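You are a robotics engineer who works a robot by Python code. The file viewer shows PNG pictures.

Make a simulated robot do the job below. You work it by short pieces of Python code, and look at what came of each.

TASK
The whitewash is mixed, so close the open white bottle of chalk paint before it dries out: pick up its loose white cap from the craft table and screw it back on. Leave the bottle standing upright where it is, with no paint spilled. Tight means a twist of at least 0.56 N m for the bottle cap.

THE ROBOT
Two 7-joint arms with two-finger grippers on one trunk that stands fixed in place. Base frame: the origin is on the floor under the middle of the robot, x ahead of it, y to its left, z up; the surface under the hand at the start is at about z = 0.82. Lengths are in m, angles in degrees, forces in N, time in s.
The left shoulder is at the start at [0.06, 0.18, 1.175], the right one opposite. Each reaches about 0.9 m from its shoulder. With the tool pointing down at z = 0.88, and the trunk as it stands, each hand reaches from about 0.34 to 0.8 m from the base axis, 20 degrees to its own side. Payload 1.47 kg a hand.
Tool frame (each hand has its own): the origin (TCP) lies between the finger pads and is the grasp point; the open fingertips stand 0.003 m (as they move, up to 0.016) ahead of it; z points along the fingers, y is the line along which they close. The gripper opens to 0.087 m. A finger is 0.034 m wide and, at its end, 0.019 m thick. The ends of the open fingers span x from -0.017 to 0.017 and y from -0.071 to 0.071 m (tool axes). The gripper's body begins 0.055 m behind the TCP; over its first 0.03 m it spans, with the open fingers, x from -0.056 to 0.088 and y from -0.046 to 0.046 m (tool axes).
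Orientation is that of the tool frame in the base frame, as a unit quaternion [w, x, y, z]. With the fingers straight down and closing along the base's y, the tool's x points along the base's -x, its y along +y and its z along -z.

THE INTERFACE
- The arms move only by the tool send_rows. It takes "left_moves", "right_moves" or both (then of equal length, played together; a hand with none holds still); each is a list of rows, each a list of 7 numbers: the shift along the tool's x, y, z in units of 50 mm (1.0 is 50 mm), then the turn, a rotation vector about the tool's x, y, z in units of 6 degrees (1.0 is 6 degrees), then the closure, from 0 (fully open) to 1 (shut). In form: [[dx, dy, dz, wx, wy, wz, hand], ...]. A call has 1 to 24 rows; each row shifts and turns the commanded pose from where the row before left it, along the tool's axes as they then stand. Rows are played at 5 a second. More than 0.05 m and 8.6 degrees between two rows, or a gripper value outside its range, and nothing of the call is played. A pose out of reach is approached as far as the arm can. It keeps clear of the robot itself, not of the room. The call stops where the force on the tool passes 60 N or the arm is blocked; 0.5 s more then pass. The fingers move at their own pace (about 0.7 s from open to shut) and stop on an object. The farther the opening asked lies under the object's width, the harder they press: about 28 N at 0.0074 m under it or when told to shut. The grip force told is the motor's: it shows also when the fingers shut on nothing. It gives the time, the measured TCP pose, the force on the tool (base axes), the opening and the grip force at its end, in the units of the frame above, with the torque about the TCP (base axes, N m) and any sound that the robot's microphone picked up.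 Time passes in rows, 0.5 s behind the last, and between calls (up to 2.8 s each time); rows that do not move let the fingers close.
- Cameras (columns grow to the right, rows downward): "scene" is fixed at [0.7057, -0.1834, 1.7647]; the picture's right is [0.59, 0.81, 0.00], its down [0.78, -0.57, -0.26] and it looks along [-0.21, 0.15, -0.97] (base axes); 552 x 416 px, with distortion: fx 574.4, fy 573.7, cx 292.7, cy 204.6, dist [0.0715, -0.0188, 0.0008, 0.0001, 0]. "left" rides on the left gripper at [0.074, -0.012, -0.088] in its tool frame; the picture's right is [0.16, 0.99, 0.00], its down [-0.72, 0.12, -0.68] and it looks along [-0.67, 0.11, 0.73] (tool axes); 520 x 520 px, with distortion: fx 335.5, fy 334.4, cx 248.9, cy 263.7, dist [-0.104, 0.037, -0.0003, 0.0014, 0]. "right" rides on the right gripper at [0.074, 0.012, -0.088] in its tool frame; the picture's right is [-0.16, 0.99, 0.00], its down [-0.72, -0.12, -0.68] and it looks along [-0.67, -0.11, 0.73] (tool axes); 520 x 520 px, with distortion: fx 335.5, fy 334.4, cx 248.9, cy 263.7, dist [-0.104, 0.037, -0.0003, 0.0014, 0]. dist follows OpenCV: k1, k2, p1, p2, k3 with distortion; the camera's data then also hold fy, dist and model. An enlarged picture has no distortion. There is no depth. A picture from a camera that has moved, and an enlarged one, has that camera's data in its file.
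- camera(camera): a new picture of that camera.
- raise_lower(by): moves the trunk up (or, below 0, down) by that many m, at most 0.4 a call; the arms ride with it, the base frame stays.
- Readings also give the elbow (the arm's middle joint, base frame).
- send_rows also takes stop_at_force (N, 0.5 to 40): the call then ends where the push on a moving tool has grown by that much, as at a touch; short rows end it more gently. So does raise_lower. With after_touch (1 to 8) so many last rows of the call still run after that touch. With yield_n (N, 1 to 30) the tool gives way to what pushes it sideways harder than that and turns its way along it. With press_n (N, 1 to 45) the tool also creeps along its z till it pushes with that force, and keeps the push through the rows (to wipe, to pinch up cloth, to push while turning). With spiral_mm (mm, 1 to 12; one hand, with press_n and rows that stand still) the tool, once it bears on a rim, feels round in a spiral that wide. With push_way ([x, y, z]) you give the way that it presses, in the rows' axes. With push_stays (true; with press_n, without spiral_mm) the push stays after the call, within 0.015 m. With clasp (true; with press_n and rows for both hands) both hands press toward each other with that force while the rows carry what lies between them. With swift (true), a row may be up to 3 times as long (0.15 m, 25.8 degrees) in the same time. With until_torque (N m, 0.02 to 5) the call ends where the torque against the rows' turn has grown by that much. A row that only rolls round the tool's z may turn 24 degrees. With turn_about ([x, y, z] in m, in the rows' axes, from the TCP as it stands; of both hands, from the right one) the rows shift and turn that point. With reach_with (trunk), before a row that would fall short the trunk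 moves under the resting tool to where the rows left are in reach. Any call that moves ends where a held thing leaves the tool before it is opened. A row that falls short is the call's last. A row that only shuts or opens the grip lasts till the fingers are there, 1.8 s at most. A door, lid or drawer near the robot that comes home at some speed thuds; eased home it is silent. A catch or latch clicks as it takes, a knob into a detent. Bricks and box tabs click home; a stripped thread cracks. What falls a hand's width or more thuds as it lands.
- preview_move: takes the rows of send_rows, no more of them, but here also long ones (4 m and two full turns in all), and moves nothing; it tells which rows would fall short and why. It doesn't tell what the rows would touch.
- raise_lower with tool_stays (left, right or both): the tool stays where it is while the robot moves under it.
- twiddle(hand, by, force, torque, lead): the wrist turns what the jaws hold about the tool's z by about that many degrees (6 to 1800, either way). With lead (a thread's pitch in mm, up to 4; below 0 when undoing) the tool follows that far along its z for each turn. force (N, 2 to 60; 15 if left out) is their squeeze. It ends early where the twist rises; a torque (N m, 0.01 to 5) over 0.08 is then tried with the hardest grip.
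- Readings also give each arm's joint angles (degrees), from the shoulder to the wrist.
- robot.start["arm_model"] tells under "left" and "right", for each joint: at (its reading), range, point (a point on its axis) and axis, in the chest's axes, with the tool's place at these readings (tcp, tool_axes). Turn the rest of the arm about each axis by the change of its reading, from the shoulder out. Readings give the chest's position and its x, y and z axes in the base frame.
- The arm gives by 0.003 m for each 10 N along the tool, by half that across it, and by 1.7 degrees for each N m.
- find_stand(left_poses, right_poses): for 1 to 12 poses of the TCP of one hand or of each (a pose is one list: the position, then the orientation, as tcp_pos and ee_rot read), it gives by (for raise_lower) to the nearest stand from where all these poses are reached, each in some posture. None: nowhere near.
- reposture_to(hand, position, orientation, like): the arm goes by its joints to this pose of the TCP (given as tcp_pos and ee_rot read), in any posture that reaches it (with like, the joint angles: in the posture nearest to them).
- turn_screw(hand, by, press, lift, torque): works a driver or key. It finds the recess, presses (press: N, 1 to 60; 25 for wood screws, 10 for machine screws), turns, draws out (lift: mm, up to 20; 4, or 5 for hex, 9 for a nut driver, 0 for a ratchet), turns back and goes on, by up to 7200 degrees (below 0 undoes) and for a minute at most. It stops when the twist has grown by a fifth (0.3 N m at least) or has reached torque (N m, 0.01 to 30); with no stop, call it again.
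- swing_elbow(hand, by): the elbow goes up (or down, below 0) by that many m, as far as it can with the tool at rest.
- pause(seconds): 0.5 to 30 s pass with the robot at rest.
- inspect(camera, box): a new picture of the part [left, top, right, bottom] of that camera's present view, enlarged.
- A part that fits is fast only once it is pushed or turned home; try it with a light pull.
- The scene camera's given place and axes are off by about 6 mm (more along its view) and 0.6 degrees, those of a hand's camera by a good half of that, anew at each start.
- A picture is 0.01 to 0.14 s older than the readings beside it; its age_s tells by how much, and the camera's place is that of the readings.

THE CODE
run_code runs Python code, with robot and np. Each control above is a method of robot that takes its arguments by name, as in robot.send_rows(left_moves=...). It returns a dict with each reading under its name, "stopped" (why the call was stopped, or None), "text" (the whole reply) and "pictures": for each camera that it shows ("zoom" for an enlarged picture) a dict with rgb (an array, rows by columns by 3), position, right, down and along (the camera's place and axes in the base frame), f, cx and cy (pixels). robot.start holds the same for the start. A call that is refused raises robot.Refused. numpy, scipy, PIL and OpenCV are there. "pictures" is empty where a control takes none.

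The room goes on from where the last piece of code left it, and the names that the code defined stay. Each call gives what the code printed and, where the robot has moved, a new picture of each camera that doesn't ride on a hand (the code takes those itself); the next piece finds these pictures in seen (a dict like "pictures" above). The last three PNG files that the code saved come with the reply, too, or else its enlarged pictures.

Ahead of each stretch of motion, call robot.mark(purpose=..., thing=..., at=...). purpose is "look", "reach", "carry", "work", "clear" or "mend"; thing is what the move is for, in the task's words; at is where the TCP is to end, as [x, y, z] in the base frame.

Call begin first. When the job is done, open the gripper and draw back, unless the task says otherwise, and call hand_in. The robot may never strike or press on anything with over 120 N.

Request:
begin()

```text
The code runs in /workdir/runs/start0.
clock: 0.0
left_tcp_pos: [0.5173, 0.1404, 1.1493]
left_ee_rot: [0.0, 0.001, 1.0, 0.0]
left_wrist_force: [-0.7, -0.5, -0.6]
left_moment: [0.02, 0.01, -0.01]
left_gripper_width: 0.087
left_gripper_force: 0.1
left_joint angles: [-12.7, 23.4, -1.4, 104.5, -22.6, 58.3, 24.4]
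left_elbow: [0.2329, 0.2551, 1.4888]
right_tcp_pos: [0.5352, -0.3571, 1.1878]
right_ee_rot: [-0.001, -0.001, 1.0, 0.0]
right_wrist_force: [-0.3, 0.3, 0.2]
right_moment: [0.04, 0.0, 0.03]
right_gripper_width: 0.0869
right_gripper_force: 0.1
right_joint angles: [5.2, 19.4, -8.1, 90.4, -18.4, 66.9, -6.0]
right_elbow: [0.2157, -0.31, 1.4801]
trunk travel left (down, up): [-0.174, 0.056]
chest position: [0.0305, -0.0005, 1.1757]
chest axes: [[1.0, 0.0, 0.0], [0.0, 1.0, 0.0], [0.0, 0.0, 1.0]]
at 0 s; pictures: scene
```

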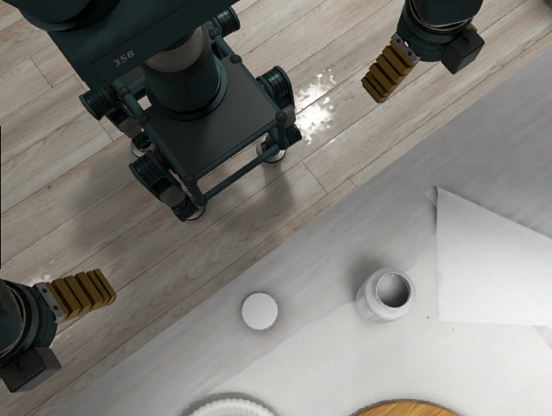

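```python
from PIL import Image
import json
print({k:(v if k not in('pictures','text') else None) for k,v in robot.start.items()})
def save(p,n,s=1):
    im=Image.fromarray(np.asarray(p['rgb']).astype(np.uint8))
    if s!=1: im=im.resize((int(im.width*s),int(im.height*s)),Image.LANCZOS)
    im.save(n)
z=robot.inspect(camera='scene',box=[220,240,440,350]); print(z['text'])
Z=z['pictures']['zoom']; print({k:v for k,v in Z.items() if k!='rgb'},Z['rgb'].shape)
save(Z,'z.png')
L0=robot.camera(camera='left')['pictures']['left']; R0=robot.camera(camera='right')['pictures']['right']
print({k:v for k,v in L0.items() if k!='rgb'})
save(L0,'l.png',1.6);save(R0,'r.png',1.6)
```

```text
{'stopped': None, 'text': None, 'clock': 0.0, 'left_tcp_pos': [0.5173, 0.1404, 1.1493], 'left_ee_rot': [0.0, 0.001, 1.0, 0.0], 'left_wrist_force': [-0.7, -0.5, -0.6], 'left_moment': [0.02, 0.01, -0.01], 'left_gripper_width': 0.087, 'left_gripper_force': 0.1, 'left_joint angles': [-12.7, 23.4, -1.4, 104.5, -22.6, 58.3, 24.4], 'left_elbow': [0.2329, 0.2551, 1.4888], 'right_tcp_pos': [0.5352, -0.3571, 1.1878], 'right_ee_rot': [-0.001, -0.001, 1.0, 0.0], 'right_wrist_force': [-0.3, 0.3, 0.2], 'right_moment': [0.04, 0.0, 0.03], 'right_gripper_width': 0.0869, 'right_gripper_force': 0.1, 'right_joint angles': [5.2, 19.4, -8.1, 90.4, -18.4, 66.9, -6.0], 'right_elbow': [0.2157, -0.31, 1.4801], 'trunk travel left (down, up)': [-0.174, 0.056], 'chest position': [0.0305, -0.0005, 1.1757], 'chest axes': [[1.0, 0.0, 0.0], [0.0, 1.0, 0.0], [0.0, 0.0, 1.0]], 'pictures': None, 'arm_model': {'left': {'at': [-12.68, 23.36, -1.42, 104.51, -22.59, 58.32, 24.37], 'range': [[-129.0, 129.0], [-84.0, 118.0], [-147.0, 147.0], [2.0, 147.0], [-164.0, 164.0], [-115.0, 115.0], [-172.0, 172.0]], 'point': [[0.03, 0.1229, -0.1556],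 [0.03, 0.1797, 0.0], [0.0723, 0.2051, 0.0974], [0.2046, 0.2532, 0.3131], [0.3105, 0.221, 0.2861], [0.4876, 0.1408, 0.1661], [0.4876, 0.1408, 0.0961]], 'axis': [[0.0, 0.3429, 0.9394], [0.2196, 0.9165, -0.3345], [-0.3869, -0.233, -0.8922], [0.1972, 0.9243, -0.3269], [-0.7751, 0.3512, 0.5252], [0.4127, 0.9109, 0.0], [0.0, 0.0, 1.0]], 'slides': [False, False, False, False, False, False, False], 'tcp': [0.4876, 0.1408, -0.0263], 'tool_axes': [[-1.0, 0.0, 0.0], [0.0, 1.0, 0.0], [0.0, 0.0, -1.0]]}, 'right': {'at': [5.22, 19.43, -8.1, 90.42, -18.37, 66.86, -6.0], 'range': [[-129.0, 129.0], [-84.0, 118.0], [-147.0, 147.0], [2.0, 147.0], [-164.0, 164.0], [-115.0, 115.0], [-172.0, 172.0]], 'point': [[0.03, -0.1229, -0.1556], [0.03, -0.1797, 0.0], [0.0662, -0.2181, 0.0956], [0.185, -0.3114, 0.3042], [0.296, -0.335, 0.2947], [0.505, -0.3569, 0.2049], [0.505, -0.3569, 0.1349]], 'axis': [[0.0, 0.3429, -0.9394], [0.0909, 0.9355, 0.3415], [0.3313, -0.3518, 0.8755], [0.2223, 0.9309, 0.2899], [0.9145, -0.096, -0.393], [0.1044, 0.9945, 0.0001], [0.0, 0.0001, -1.0]], 'slides': [False, False, False, False, False, False, False], 'tcp': [0.505, -0.3569, 0.0125], 'tool_axes': [[-1.0, -0.0001, 0.0], [-0.0001, 1.0, 0.0001], [0.0, 0.0001, -1.0]]}}}
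2.52 times; it has an f, cx and cy of its own
{'position': array([ 0.7057, -0.1834,  1.7647]), 'right': array([0.5927, 0.8054, 0.    ]), 'down': array([ 0.7782, -0.5727, -0.2577]), 'along': array([-0.2075,  0.1527, -0.9662]), 'f': 1446.6, 'cx': 182.7, 'cy': -18.2, 'age_s': 0.115} (417, 552, 3)
{'position': array([0.4435, 0.129 , 1.2351]), 'right': array([-0.1586,  0.9873,  0.0016]), 'down': array([0.7236, 0.1152, 0.6806]), 'along': array([ 0.6718,  0.1091, -0.7327]), 'f': 335.5, 'cx': 248.9, 'cy': 263.7, 'fy': 334.4, 'dist': array([-0.104 ,  0.037 , -0.0003,  0.0014,  0.    ]), 'model': 'radial', 'age_s': 0.083}
at 0 s; pictures: z.png, l.png, r.png
```

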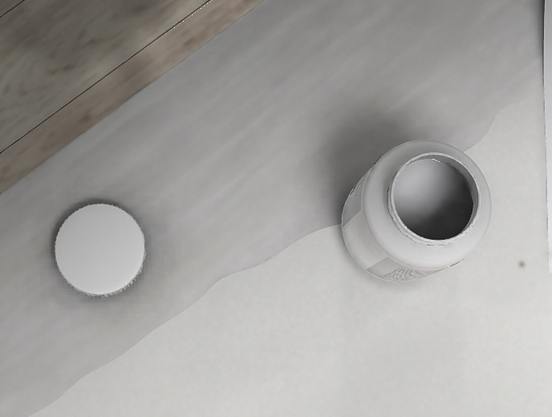

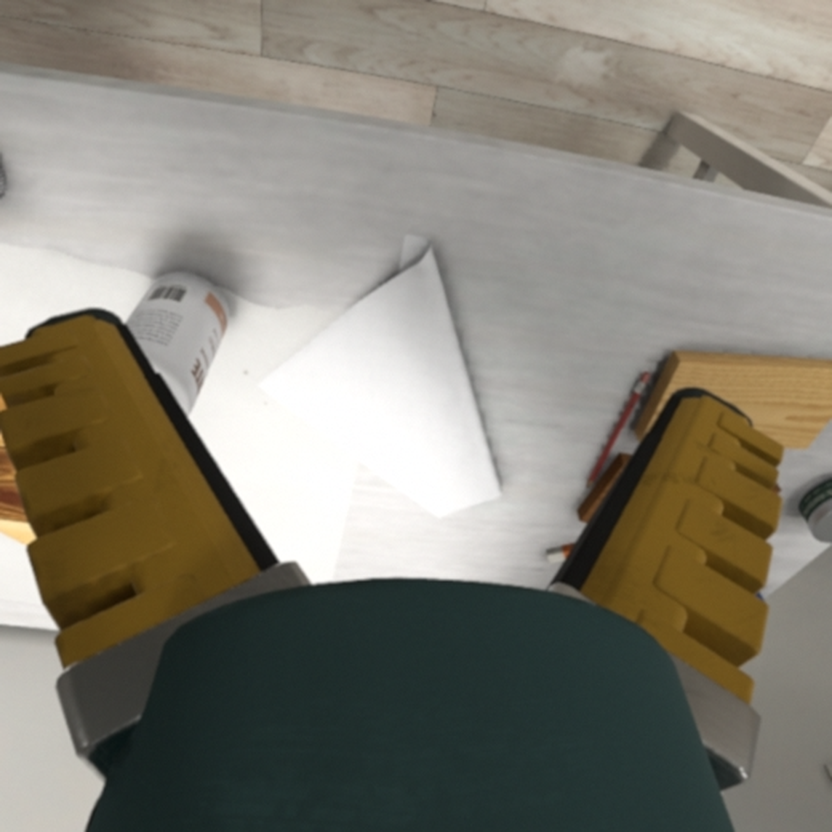

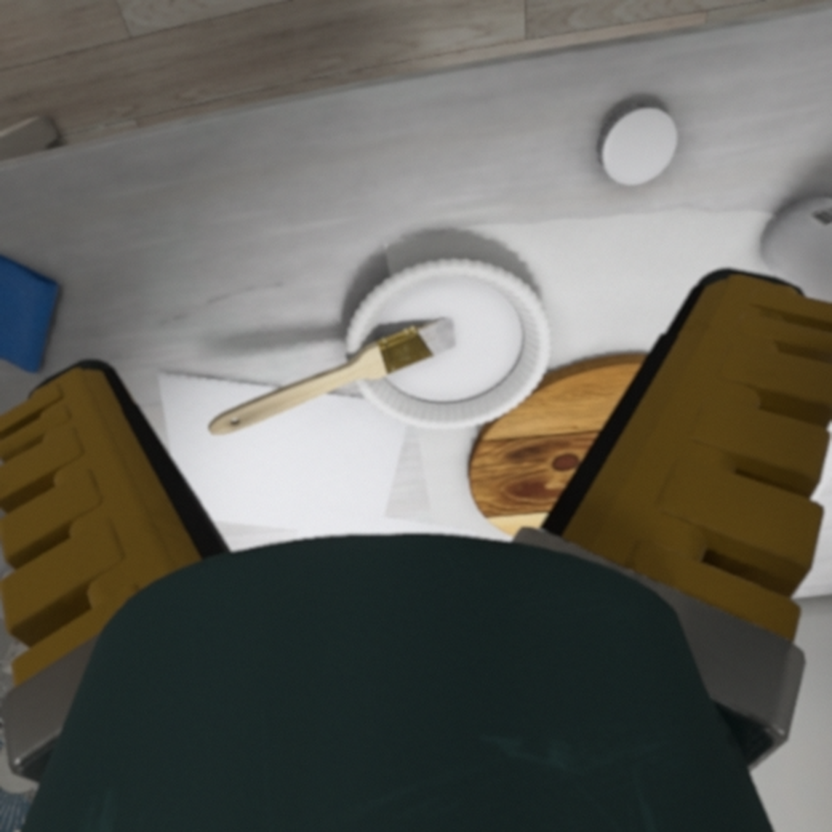

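```python
import cv2
from scipy.spatial.transform import Rotation as Rot
def ray(p,u,v):
    f=p['f'];fy=p.get('fy',f)
    if 'dist' in p and p['dist'] is not None:
        K=np.array([[f,0,p['cx']],[0,fy,p['cy']],[0,0,1.]])
        x,y=cv2.undistortPoints(np.array([[[u,v]]],float),K,np.array(p['dist'],float))[0,0]
    else: x,y=(u-p['cx'])/f,(v-p['cy'])/fy
    d=np.array(p['along'])+x*np.array(p['right'])+y*np.array(p['down'])
    return np.array(p['position']),d/np.linalg.norm(d)
def hit(p,u,v,z):
    o,d=ray(p,u,v); return o+d*(z-o[2])/d[2]
def proj(p,X):
    X=np.atleast_2d(X)-np.array(p['position'])
    c=np.stack([X@np.array(p['right']),X@np.array(p['down']),X@np.array(p['along'])],1)
    f=p['f'];fy=p.get('fy',f)
    K=np.array([[f,0,p['cx']],[0,fy,p['cy']],[0,0,1.]])
    D=np.array(p['dist'],float) if p.get('dist') is not None else np.zeros(5)
    return cv2.projectPoints(c,np.zeros(3),np.zeros(3),K,D)[0][:,0]
def zoom(cam,box):
    z=robot.inspect(camera=cam,box=box); return z['pictures']['zoom']
SB=zoom('scene',[340,260,432,330]); SC=zoom('scene',[214,276,306,346])
RC=zoom('right',[355,45,445,135])
save(SB,'a.png',2);save(SC,'b.png',2);save(RC,'c.png',2)
S0=robot.start['pictures']['scene']
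print(hit(S0,260,311,0.835),hit(S0,392,289,0.93),hit(R0,400,91,0.835))
```

```text
[ 0.61650912 -0.18239715  0.835     ] [ 0.7128307  -0.01089158  0.93      ] [ 0.60237176 -0.17862586  0.835     ]
at 0 s; pictures: a.png, b.png, c.png
```

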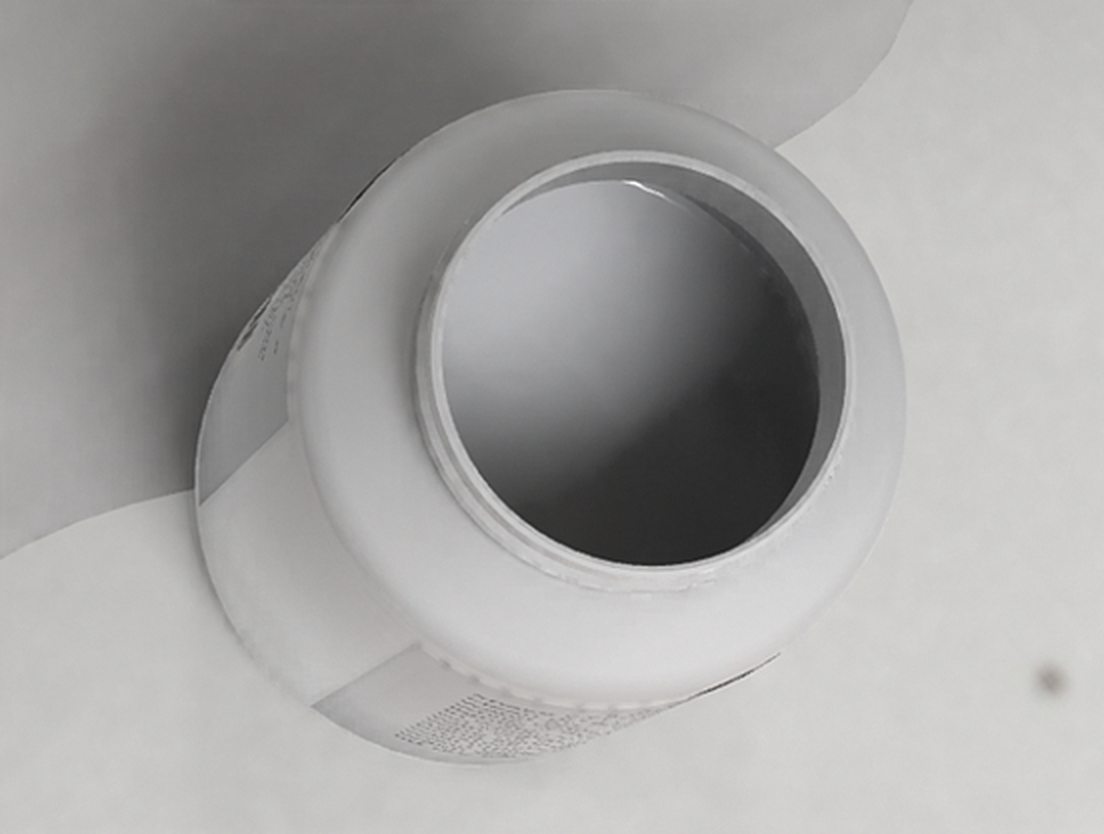

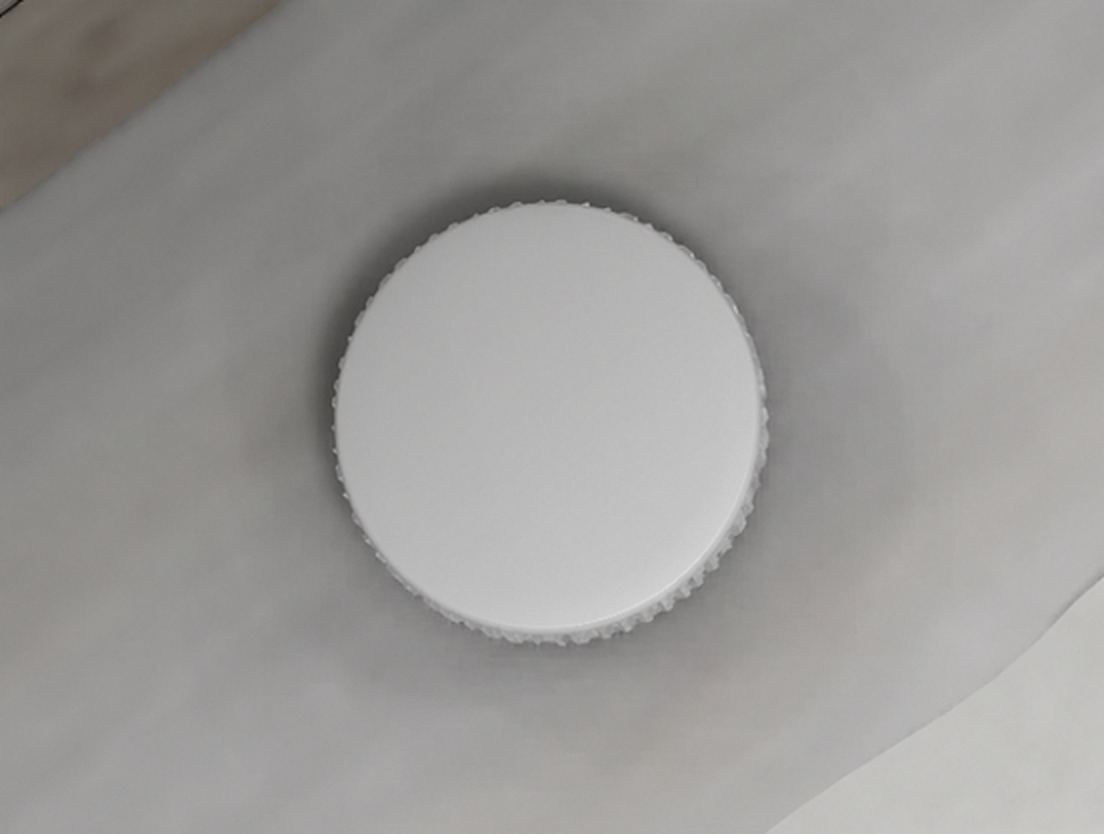

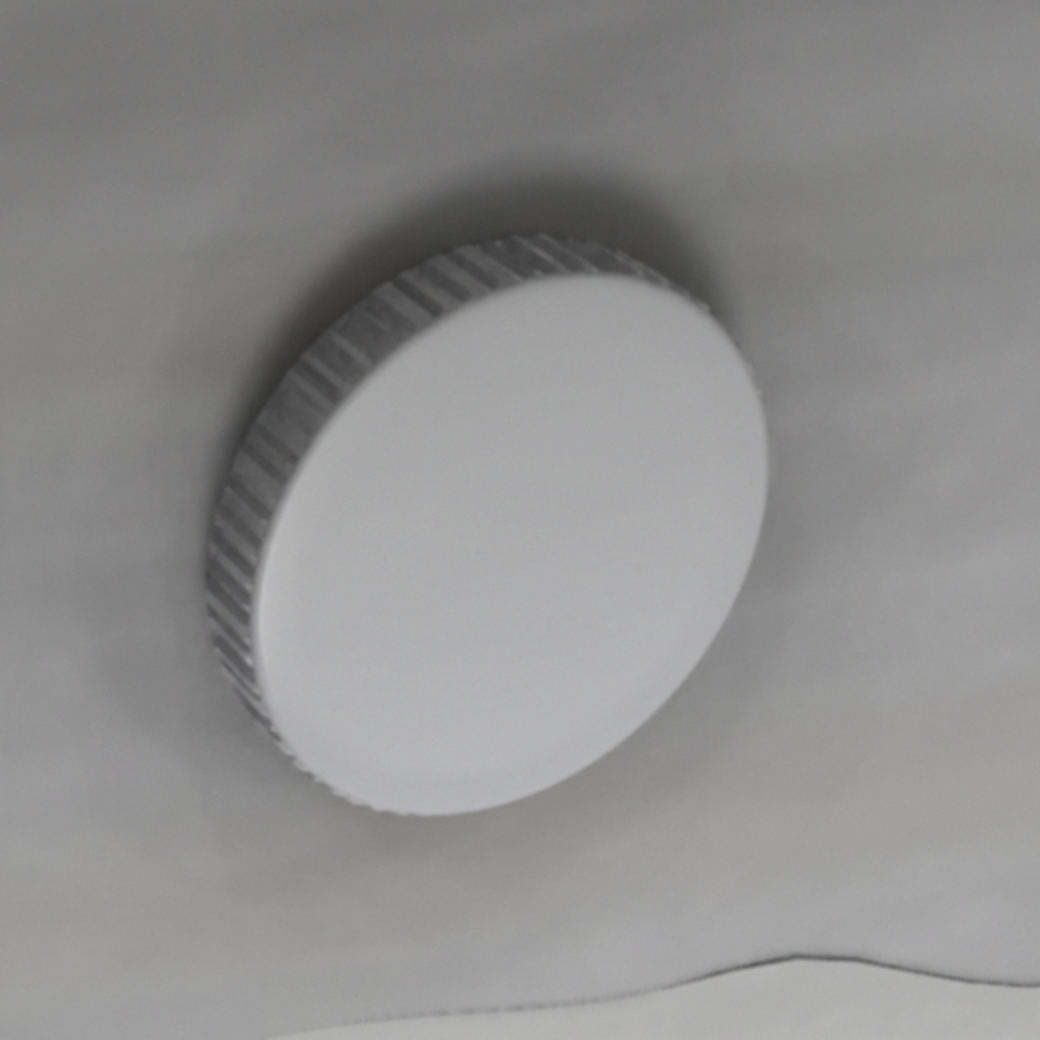

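```python
from scipy.optimize import least_squares
def circ(p,pts,z,s=2):
    P=np.array([hit(p,(u+.5)/s-.5,(v+.5)/s-.5,z)[:2] for u,v in pts])
    c0=P.mean(0)
    r=least_squares(lambda q:np.linalg.norm(P-q[:2],axis=1)-q[2],[*c0,.03])
    return np.round(r.x,4),round(np.std(r.fun),5)
capS=[(550,205),(336,420),(760,410),(545,631),(400,268),(700,265),(700,560),(400,570)]
capR=[(590,274),(768,460),(430,815),(257,620),(330,420),(450,310),(700,305),(700,665),(570,775),(300,760)]
capRb=[(206,580),(235,455),(300,355),(400,272),(520,235)]
for z in (.825,.83,.835,.84,.845):
    print(z,circ(SC,capS,z),circ(RC,capR,z),circ(RC,capRb,z-.012),circ(RC,capRb,z-.016))
neck=[(640,151),(432,350),(855,375),(650,574),(500,202),(790,215),(800,510),(490,505)]
base=[(195,480),(215,580),(260,660),(315,710),(400,752),(480,765)]
sh=[(590,90),(906,380),(780,155),(860,250),(870,540),(790,645),(450,120)]
for z in (.82,.825): print('base',z,circ(SB,base,z))
for z in (.90,.92,.93,.94,.95,.96): print(z,'neck',circ(SB,neck,z),'sh',circ(SB,sh,z))
LB=zoom('left',[50,150,170,270]);RB=zoom('right',[440,100,520,200])
save(LB,'a.png',2);save(RB,'b.png',2)
SA=zoom('scene',[150,130,552,416]);save(SA,'c.png',2)
```

```text
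0.825 (array([ 0.6148, -0.1826,  0.0284]), np.float64(0.00016)) (array([ 0.6073, -0.1748,  0.0293]), np.float64(0.00024)) (array([ 0.6056, -0.1771,  0.0296]), np.float64(5e-05)) (array([ 0.6069, -0.1756,  0.0298]), np.float64(5e-05))
0.83 (array([ 0.6153, -0.1826,  0.0282]), np.float64(0.00016)) (array([ 0.6056, -0.1767,  0.029 ]), np.float64(0.00023)) (array([ 0.604 , -0.1789,  0.0293]), np.float64(4e-05)) (array([ 0.6053, -0.1774,  0.0295]), np.float64(5e-05))
0.835 (array([ 0.6158, -0.1826,  0.0281]), np.float64(0.00016)) (array([ 0.604 , -0.1786,  0.0287]), np.float64(0.00023)) (array([ 0.6025, -0.1807,  0.0289]), np.float64(4e-05)) (array([ 0.6037, -0.1793,  0.0292]), np.float64(4e-05))
0.84 (array([ 0.6163, -0.1826,  0.0279]), np.float64(0.00016)) (array([ 0.6024, -0.1805,  0.0284]), np.float64(0.00023)) (array([ 0.6009, -0.1825,  0.0286]), np.float64(4e-05)) (array([ 0.6021, -0.1811,  0.0289]), np.float64(4e-05))
0.845 (array([ 0.6167, -0.1826,  0.0278]), np.float64(0.00016)) (array([ 0.6007, -0.1824,  0.028 ]), np.float64(0.00023)) (array([ 0.5993, -0.1844,  0.0283]), np.float64(4e-05)) (array([ 0.6006, -0.1829,  0.0286]), np.float64(4e-05))
base 0.82 (array([ 0.7159, -0.017 ,  0.0374]), np.float64(8e-05))
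base 0.825 (array([ 0.7159, -0.0179,  0.0372]), np.float64(8e-05))
0.9 neck (array([ 0.7159, -0.004 ,  0.0265]), np.float64(0.00014)) sh (array([ 0.7156, -0.0109,  0.0382]), np.float64(0.00027))
0.92 neck (array([ 0.7157, -0.0081,  0.0259]), np.float64(0.00014)) sh (array([ 0.7154, -0.0149,  0.0374]), np.float64(0.00026))
0.93 neck (array([ 0.7156, -0.0102,  0.0256]), np.float64(0.00014)) sh (array([ 0.7152, -0.0169,  0.0369]), np.float64(0.00026))
0.94 neck (array([ 0.7154, -0.0123,  0.0253]), np.float64(0.00014)) sh (array([ 0.7151, -0.0189,  0.0365]), np.float64(0.00025))
0.95 neck (array([ 0.7153, -0.0143,  0.025 ]), np.float64(0.00014)) sh (array([ 0.715 , -0.0209,  0.036 ]), np.float64(0.00025))
0.96 neck (array([ 0.7152, -0.0164,  0.0246]), np.float64(0.00013)) sh (array([ 0.7149, -0.0229,  0.0356]), np.float64(0.00025))
at 0 s; pictures: a.png, b.png, c.png
```

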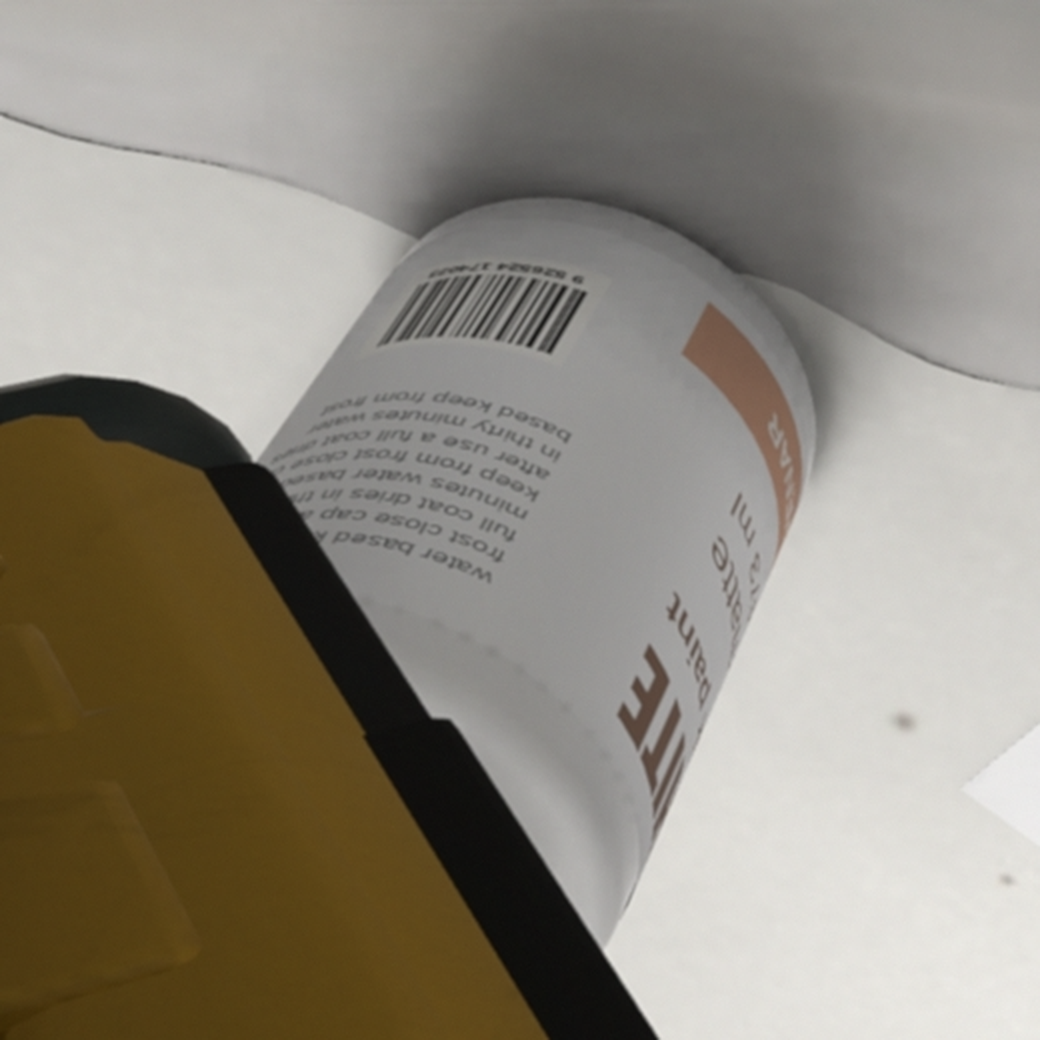

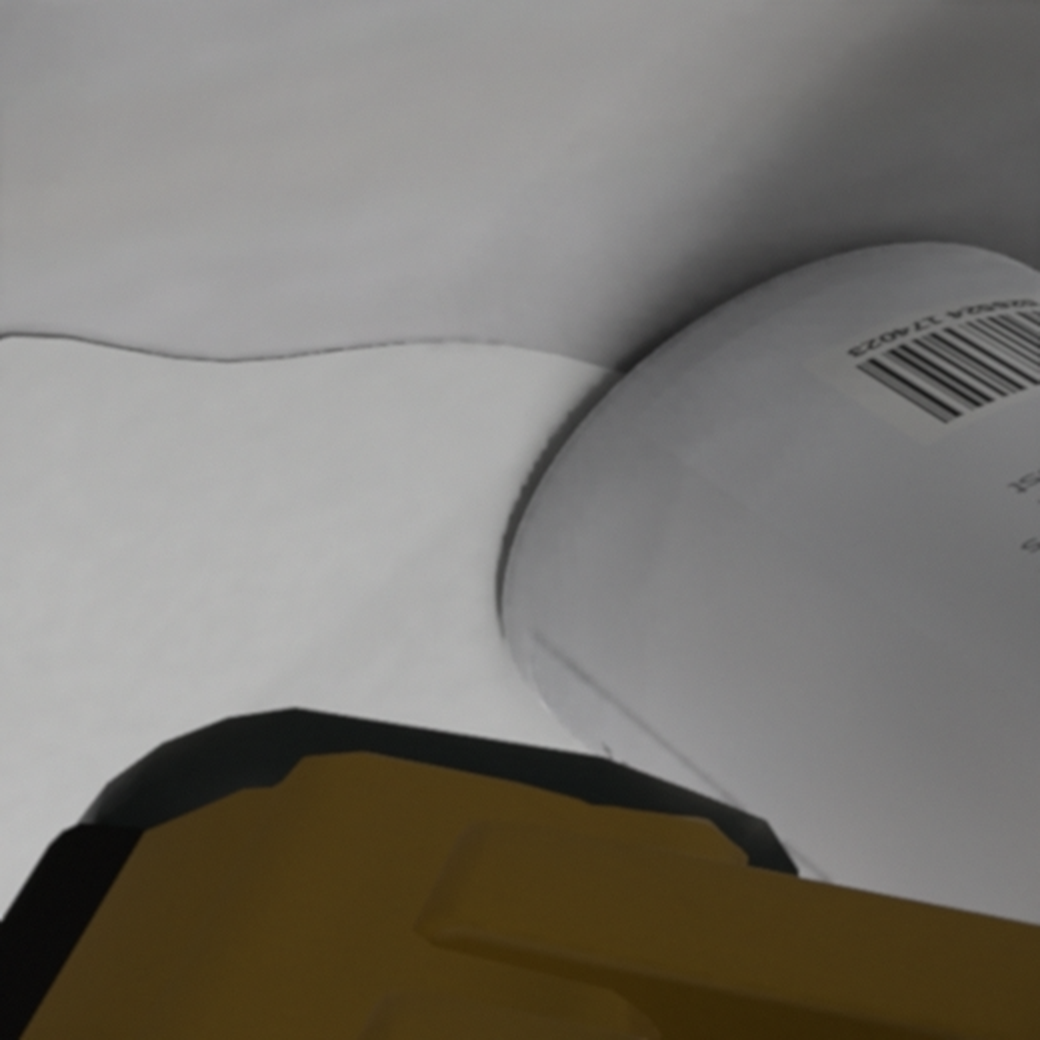

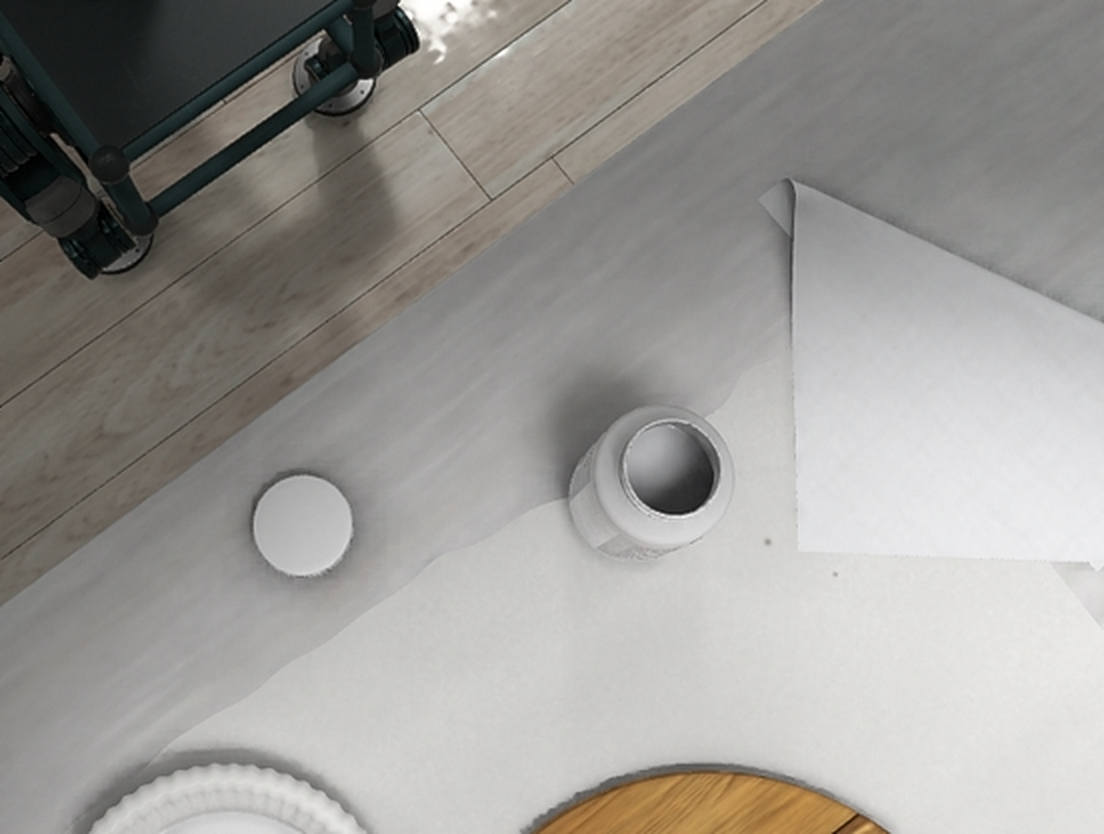

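```python
HL=zoom('scene',[345,0,505,120]);HR=zoom('scene',[0,255,150,405])
save(HL,'a.png',2);save(HR,'b.png',2)
def tri(obs):
    A=np.zeros((3,3));b=np.zeros(3);rs=[]
    for p,u,v,s in obs:
        o,d=ray(p,(u+.5)/s-.5,(v+.5)/s-.5);M=np.eye(3)-np.outer(d,d);A+=M;b+=M@o;rs.append((o,M))
    X=np.linalg.solve(A,b);return np.round(X,4),[round(float(np.linalg.norm(M@(X-o))),4) for o,M in rs]
print(tri([(LB,378,345,2),(RB,945,424,2)]),tri([(LB,422,282,2),(RB,857,367,2)]))
print('spot',tri([(LB,903,720,2),(SB,1050,680,2)]))
bl=[(430,228),(480,205),(550,197),(620,208),(690,240),(750,283),(795,345),(815,410)]
br=[(505,600),(530,505),(570,435),(630,372),(720,305),(820,260),(920,241),(1000,255)]
for z in (.815,.82,.825,.83): print(z,circ(LB,bl,z),circ(RB,br,z))
for uv in [(0,606),(400,316),(820,0)]: print('edge',hit(SA,uv[0]/2,uv[1]/2,.82))
for uv in [(790,180),(800,550),(1100,320)]: print('towel',hit(SA,uv[0]/2,uv[1]/2,.82))
for uv in [(230,765),(700,772)]: print('dish/board',hit(SA,uv[0]/2,uv[1]/2,.85))
```

```text
(array([ 0.6761, -0.0313,  0.8704]), [0.0037, 0.0037]) (array([ 0.6761, -0.0312,  0.8513]), [0.0036, 0.0036])
spot (array([0.7836, 0.0312, 0.8169]), [0.0006, 0.0006])
0.815 (array([ 0.7199, -0.0189,  0.0373]), np.float64(0.0002)) (array([ 0.7091, -0.0097,  0.0366]), np.float64(0.00014))
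0.82 (array([ 0.7166, -0.0171,  0.0368]), np.float64(0.0002)) (array([ 0.7064, -0.0133,  0.0362]), np.float64(0.00014))
0.825 (array([ 0.7133, -0.0153,  0.0364]), np.float64(0.0002)) (array([ 0.7037, -0.017 ,  0.0358]), np.float64(0.00014))
0.83 (array([ 0.71  , -0.0136,  0.0359]), np.float64(0.00019)) (array([ 0.701 , -0.0206,  0.0354]), np.float64(0.00014))
edge [ 0.54861393 -0.34999557  0.82      ]
edge [ 0.54799454 -0.06284219  0.82      ]
edge [0.54125338 0.27489298 0.82      ]
towel [0.62186314 0.18229947 0.82      ]
towel [0.79781394 0.04218074 0.82      ]
towel [0.80059457 0.27624791 0.82      ]
dish/board [ 0.69902277 -0.28944618  0.85      ]
dish/board [ 0.85362857 -0.08546492  0.85      ]
at 0 s; pictures: a.png, b.png
```

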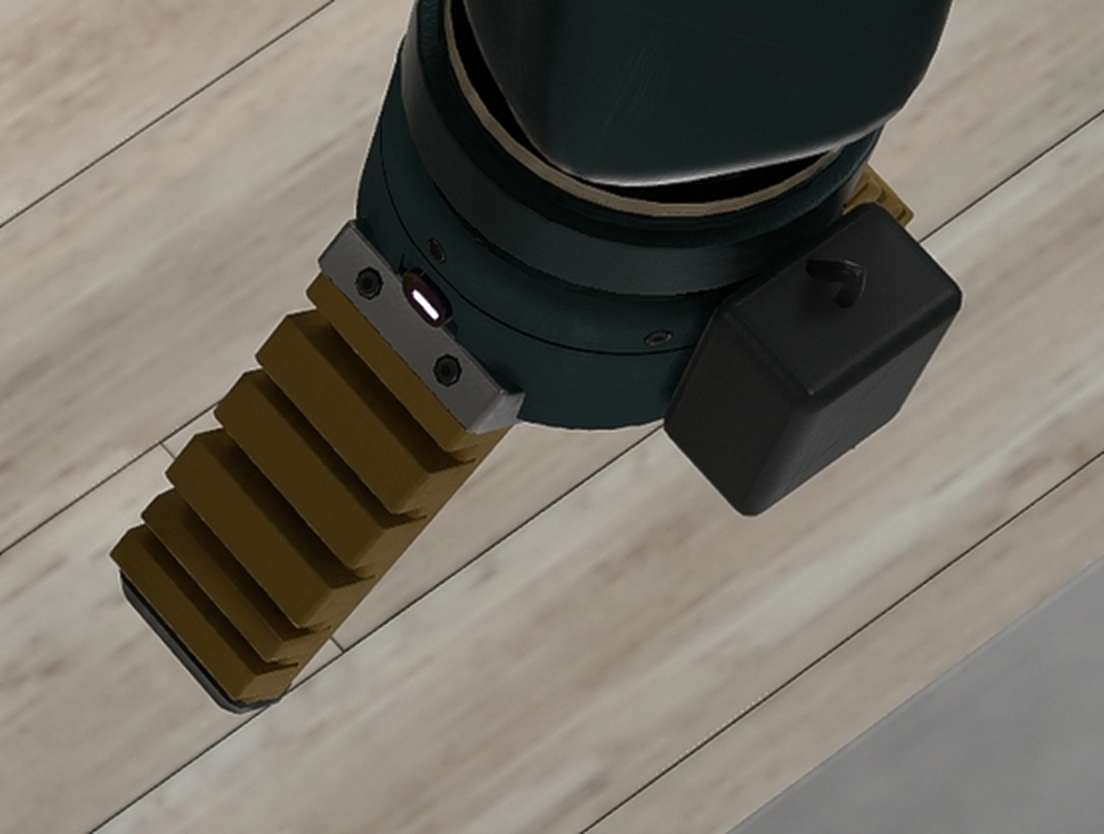

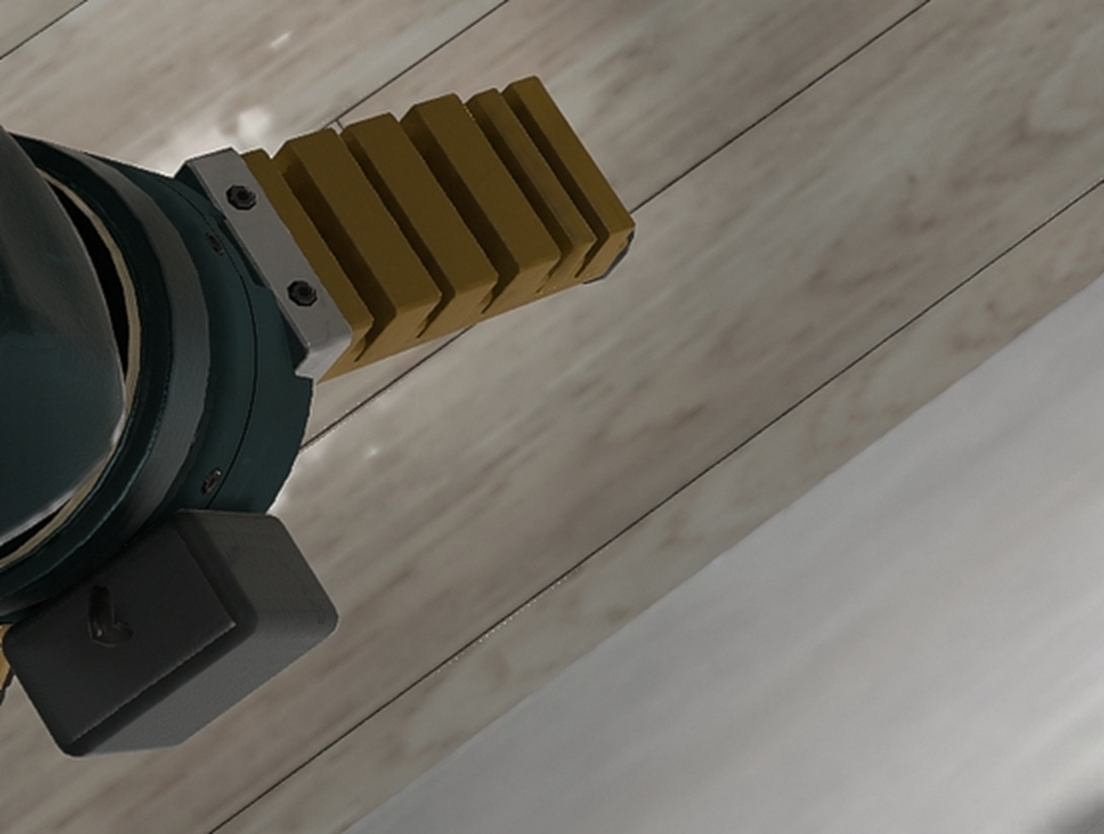

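```python
st=robot.start
def q2R(q): return Rot.from_quat([q[1],q[2],q[3],q[0]])
def R2q(R):
    q=R.as_quat();return [float(q[3]),float(q[0]),float(q[1]),float(q[2])]
def rel(p,t,m=1):
    q=dict(p);M=np.array([1,m,1]);q['position']=(np.array(p['position'])-np.array(t))*M
    for k in('right','down','along'):q[k]=np.array(p[k])*M
    return q
a=rel(HL,st['left_tcp_pos']);b=rel(HR,st['right_tcp_pos']);bm=rel(HR,st['right_tcp_pos'],-1)
for l,r in [((805,400),(70,757)),((962,295),(240,625)),((720,305),(0,640)),((875,205),(175,515))]: print(tri([(a,*l,2),(b,*r,2)]))
for uv in [(750,515),(665,425),(805,400),(720,305)]:
    o,d=ray(a,uv[0]/2,uv[1]/2); print(o+d*(-0.02-o[1])/d[1])
def side(az,tilt,camup):
    az,t=np.radians([az,tilt]);z=np.array([np.cos(az)*np.cos(t),np.sin(az)*np.cos(t),-np.sin(t)])
    y=np.array([-np.sin(az),np.cos(az),0])*(-1 if camup else 1);x=np.cross(y,z)
    return Rot.from_matrix(np.stack([x,y,z],1))
for camup in (0,1):
  for az in (-30,-45,-60,-75,-90):
    for tilt in (5,15,25):
        try: r=robot.find_stand(left_poses=[[.711,-.016,.89]+R2q(side(az,tilt,camup))]); print(camup,az,tilt,r['text'][:150])
        except Exception as e: print(e)
```

```text
(array([ 0.0571, -0.0174,  0.0969]), [0.0026, 0.0026])
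(array([0.0568, 0.0115, 0.0976]), [0.0016, 0.0016])
(array([ 0.0377, -0.0175,  0.0971]), [0.0021, 0.0021])
(array([0.0379, 0.0114, 0.0969]), [0.0015, 0.0015])
[ 0.05703809 -0.02        0.06935258]
[ 0.03771376 -0.02        0.06826154]
[ 0.05572013 -0.02        0.101741  ]
[ 0.03703679 -0.02        0.10184438]
0 -30 5 by: 0.0
0 -30 15 by: 0.0
0 -30 25 by: 0.0
0 -45 5 by: -0.1
0 -45 15 by: -0.1
0 -45 25 by: -0.1
0 -60 5 by: -0.1
0 -60 15 by: -0.1
0 -60 25 by: -0.1
0 -75 5 by: -0.1
0 -75 15 by: -0.1
0 -75 25 by: -0.1
0 -90 5 by: None
0 -90 15 by: -0.1
0 -90 25 by: -0.1
1 -30 5 by: 0.0
1 -30 15 by: 0.0
1 -30 25 by: 0.0
1 -45 5 by: -0.1
1 -45 15 by: -0.1
1 -45 25 by: -0.1
1 -60 5 by: -0.1
1 -60 15 by: -0.1
1 -60 25 by: -0.1
1 -75 5 by: -0.1
1 -75 15 by: -0.1
1 -75 25 by: -0.1
1 -90 5 by: None
1 -90 15 by: -0.1
1 -90 25 by: -0.1
at 0 s; pictures: scene
```

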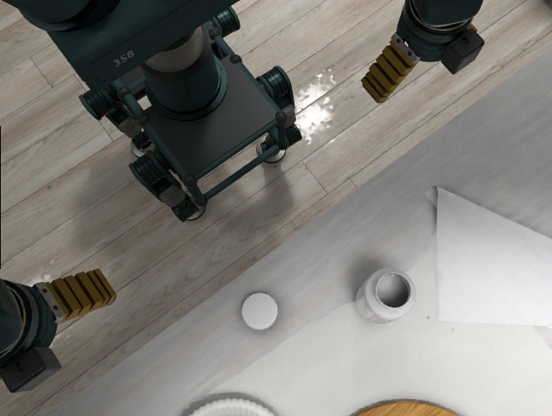

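```python
AM=st['arm_model'];CH=np.array(st['chest position'])
def fk(h,q,ch=CH):
    m=AM[h];R=np.eye(3);t=np.zeros(3);pts=[]
    for i in range(7):
        p=np.array(m['point'][i]);ax=np.array(m['axis'][i]);pts.append(R@p+t+ch)
        Ri=Rot.from_rotvec(ax/np.linalg.norm(ax)*np.radians(q[i]-m['at'][i])).as_matrix()
        t=t+R@(p-Ri@p);R=R@Ri
    return R@np.array(m['tcp'])+t+ch,Rot.from_matrix(R@np.array(m['tool_axes']).T),np.array(pts)
def ik(h,p,R,q0):
    rg=np.array(AM[h]['range'])
    def f(q):
        a,b,_=fk(h,q);return np.r_[(a-p)*1000,np.degrees((b*R.inv()).as_rotvec())*3,(q-q0)*0.03]
    r=least_squares(f,np.clip(q0,rg[:,0]+1.1,rg[:,1]-1.1),bounds=(rg[:,0]+1,rg[:,1]-1));return r.x,np.linalg.norm(r.fun[:6])
def rows_from(p0,R0,poses,grips):
    out=[];p=np.array(p0,float);R=R0
    if np.isscalar(grips):grips=[grips]*len(poses)
    for (pn,Rn),g in zip(poses,grips):
        out.append([*map(float,R.inv().apply(np.array(pn)-p)/.05),*map(float,np.degrees((R.inv()*Rn).as_rotvec())/6),float(g)]);p=np.array(pn);R=Rn
    return out
def line(p0,R0,p1,R1,n,ease=0.):
    rv=(R0.inv()*R1).as_rotvec();o=[]
    for i in range(1,n+1):
        s=i/n;s=(1-ease)*s+ease*(3*s*s-2*s**3);o.append((np.array(p0)+(np.array(p1)-np.array(p0))*s,R0*Rot.from_rotvec(rv*s)))
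    return o
DOWN=q2R([0,0,1,0])
def down(roll): return DOWN*Rot.from_euler('z',roll,degrees=True)
pl=np.array(st['left_tcp_pos']);Rl=q2R(st['left_ee_rot']);pr=np.array(st['right_tcp_pos']);Rr=q2R(st['right_ee_rot'])
B=np.array([.712,-.016,.878])
np.set_printoptions(precision=4,suppress=True,linewidth=160)
for az in (-20,-30,-40,-50):
    Rg=side(az,8,1);pre=B-Rg.apply([0,0,.10])+[0,0,.03]
    P=line(pl,Rl,pre,Rg,22)+line(pre,Rg,B,Rg,2)
    q=np.array(st['left_joint angles'])
    print('az',az,np.degrees((Rl.inv()*Rg).as_rotvec()))
    for i,(p,R) in enumerate(P):
        q,e=ik('left',p,R,q)
        if i%4==3: print(i,q.round(0),round(e,1),fk('left',q)[2][3],fk('left',q)[2][5])
    print(robot.preview_move(left_moves=rows_from(pl,Rl,P,0))['text'])
q=np.array(st['right_joint angles'])
P=line(pr,Rr,[.607,-.18,.9],down(-130),12)+line([.607,-.18,.9],down(-130),[.607,-.18,.833],down(-130),4)+line([.607,-.18,.833],down(-130),[.712,-.016,1.0],down(-130),8)
for i,(p,R) in enumerate(P):
    q,e=ik('right',p,R,q)
    if i%4==3: print(i,q.round(0),round(e,1),fk('right',q)[2][3])
print(robot.preview_move(right_moves=rows_from(pr,Rr,P,0))['text'])
```

```text
az -20 [ 107.5571   18.8543 -123.7303]
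3 [ -3.  27.   2. 105.  -1.  47.  28.] 0.0 [0.2612 0.2732 1.4669] [0.5343 0.183  1.2891]
7 [ 11.  33.  11. 109.  22.  33.  25.] 0.0 [0.2854 0.3107 1.4327] [0.5265 0.2127 1.2169]
11 [ 36.  46.  37. 114.  46.  12.  13.] 0.0 [0.3044 0.3963 1.3409] [0.501  0.2156 1.1334]
15 [ 59.  85.  67. 118.  33. -20.  16.] 0.0 [0.278  0.4607 1.0899] [0.4695 0.1848 1.05  ]
19 [ 65. 117.  73. 116.   2. -35.  35.] 0.0 [0.2296 0.376  0.9177] [0.4454 0.1228 0.9778]
23 [ 44. 117.  71.  87. -29. -34.  82.] 0.0 [0.3136 0.3037 0.9425] [0.533  0.0492 0.9048]
every row is in reach
az -30 [ 101.8177   27.1729 -117.1279]
3 [ -3.  28.   1. 103.  -2.  50.  27.] 0.0 [0.2658 0.2718 1.4641] [0.5418 0.1836 1.2898]
7 [  9.  34.   9. 105.  20.  39.  26.] 0.0 [0.2923 0.3053 1.4292] [0.5426 0.2175 1.2195]
11 [ 27.  43.  25. 109.  44.  25.  17.] 0.0 [0.3133 0.3643 1.3648] [0.5242 0.2291 1.1377]
15 [ 54.  73.  59. 112.  53.  -4.   4.] 0.0 [0.2955 0.4595 1.1651] [0.4961 0.2109 1.0545]
19 [ 66. 114.  76. 112.  28. -26.  12.] 0.0 [0.2278 0.3931 0.9304] [0.47   0.1624 0.98  ]
23 [ 47. 117.  73.  85. -22. -20.  73.] 0.0 [0.3062 0.3139 0.9403] [0.547  0.0793 0.9048]
every row is in reach
az -40 [  95.84     34.7744 -110.2513]
3 [ -3.  29.   1. 101.  -3.  53.  27.] 0.0 [0.2707 0.2701 1.4612] [0.5494 0.1835 1.2905]
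7 [  8.  35.   7. 101.  17.  45.  27.] 0.0 [0.3003 0.3001 1.4242] [0.5591 0.2205 1.2217]
11 [ 21.  44.  17. 103.  39.  35.  22.] 0.0 [0.3229 0.3447 1.3698] [0.5491 0.2396 1.1415]
15 [ 38.  58.  36. 106.  62.  21.   8.] 0.0 [0.3294 0.4092 1.269 ] [0.5263 0.2325 1.0585]
19 [ 45.  74.  43. 106. 113.  23. -36.] 0.0 [0.3304 0.426  1.1637] [0.5007 0.1973 0.9819]
23 [ 32.  92.  43.  82. 120.  28. -34.] 0.0 [0.3805 0.3285 1.0797] [0.566  0.1065 0.9048]
every row is in reach
az -50 [  89.659    41.6996 -103.1409]
3 [ -3.  30.   1. 100.  -4.  55.  26.] 0.0 [0.2757 0.268  1.4581] [0.557  0.1827 1.291 ]
7 [ 7. 37.  6. 97. 15. 51. 27.] 0.0 [0.3091 0.2948 1.418 ] [0.576  0.2217 1.2237]
11 [17. 45. 13. 97. 34. 44. 26.] 0.0 [0.3338 0.3306 1.3663] [0.5751 0.2466 1.1448]
15 [29. 55. 23. 98. 53. 35. 20.] 0.0 [0.3472 0.3732 1.2944] [0.5593 0.2494 1.062 ]
19 [41. 71. 38. 98. 76. 26.  4.] 0.0 [0.3417 0.4131 1.1874] [0.5368 0.2265 0.9837]
23 [31. 90. 41. 77. 89. 25. -3.] 0.0 [0.3844 0.3258 1.0889] [0.5895 0.1299 0.9048]
every row is in reach
3 [  8.  28.  -0.  96. -24.  55. -38.] 0.0 [ 0.2647 -0.3118  1.4494]
7 [ 11.  41.   7.  96. -35.  47. -67.] 0.0 [ 0.3244 -0.3081  1.3947]
11 [ 12.  57.  13.  89. -47.  44. -98.] 0.0 [ 0.3794 -0.2923  1.3159]
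15 [ 12.  64.  10.  85. -50.  39. -96.] 0.0 [ 0.3983 -0.2847  1.27  ]
19 [  4.  65.  15.  73. -44.  54. -97.] 0.0 [ 0.4053 -0.2334  1.2861]
23 [  -7.   72.   19.   47.  -40.   72. -101.] 0.0 [ 0.4139 -0.1569  1.2676]
every row is in reach
at 0 s; pictures: scene
```

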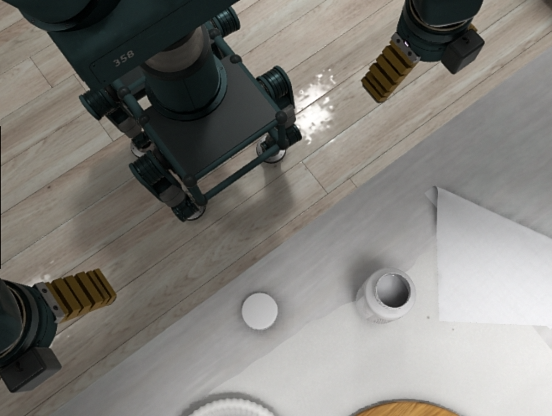

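```python
VIEWS={}
def snap(name,cam,r):
    full=robot.camera(camera=cam)['pictures'][cam]
    tiles=[zoom(cam,[u,v,u+140,v+140]) for v in (0,125,250) for u in (0,127,253,380)]
    VIEWS[name]=dict(cam=cam,full=full,tiles=tiles,p=np.array(r[cam+'_tcp_pos']),R=q2R(r[cam+'_ee_rot']));return full
snap('L0','left',st);snap('R0','right',st)
STILES=[zoom('scene',[u,v,u+138,v+104]) for v in (120,216,312) for u in (160,287,414)]
RG=side(-55,8,1);B=np.array([.713,-.016,.878])
preL=B-RG.apply([0,0,.092])+[0,0,.045]
preR=np.array([.607,-.180,.895]);RR=down(-175)
def slerp_roll(i,n): return down(-175*i/n)
N=24
PL=line(pl,Rl,preL,RG,N);PR=[(pr+(preR-pr)*i/N,down(-175*i/N)) for i in range(1,N+1)]
pts=np.array([[x,y,z] for x in(-.017,.017) for y in(-.071,-.0435,.0435,.071) for z in (.003,-.03)])
print('clear',min((np.linalg.norm((p+R.apply(pts))[:,:2]-B[:2],axis=1)).min() for p,R in PL))
rl=rows_from(pl,Rl,PL,0);rr=rows_from(pr,Rr,PR,0)
pv=robot.preview_move(left_moves=rl,right_moves=rr);print(pv['text'])
if 'every row is in reach' in pv['text']:
    K=16
    robot.mark(purpose='reach',thing='white cap (right hand) and bottle of chalk paint (left hand)',at=[.607,-.180,.833])
    r=robot.send_rows(left_moves=rl[:K],right_moves=rr[:K]);print(r['text'])
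    cl=PL[K-1];cr=PR[K-1];print(cl[0],cr[0])
    save(snap('L1','left',r),'l.png',1.6);save(snap('R1','right',r),'r.png',1.6)
```

```text
clear 0.09527451628716137
every row is in reach
clock: 3.7
left_tcp_pos: [0.6149, 0.0877, 1.0065]
left_ee_rot: [-0.233, -0.519, 0.691, -0.446]
left_wrist_force: [0.2, 0.2, 0.1]
left_moment: [0.0, 0.01, -0.01]
left_gripper_width: 0.087
left_gripper_force: 0.1
left_joint angles: [20.7, 51.6, 15.2, 92.9, 43.7, 44.4, 26.9]
left_elbow: [0.3533, 0.344, 1.3251]
right_tcp_pos: [0.5845, -0.2391, 0.9948]
right_ee_rot: [0.001, 0.85, -0.526, 0.001]
right_wrist_force: [-0.4, -0.5, 0.9]
right_moment: [0.0, 0.01, -0.02]
right_gripper_width: 0.0869
right_gripper_force: 0.0
right_joint angles: [13.9, 41.8, 11.6, 95.3, -38.5, 48.3, -94.5]
right_elbow: [0.3252, -0.3173, 1.3881]
left joints allow a turn about the tool's z of: [270.0, -160.0]
right joints allow a turn about the tool's z of: [340.0, -90.0]
trunk travel left (down, up): [-0.174, 0.056]
chest position: [0.0304, -0.0005, 1.1757]
chest axes: [[1.0, 0.0, 0.0001], [0.0, 1.0, 0.0], [-0.0001, 0.0, 1.0]]
[0.6129 0.0859 1.007 ] [ 0.5831 -0.239   0.9926]
at 4 s; pictures: scene, l.png, r.png
```

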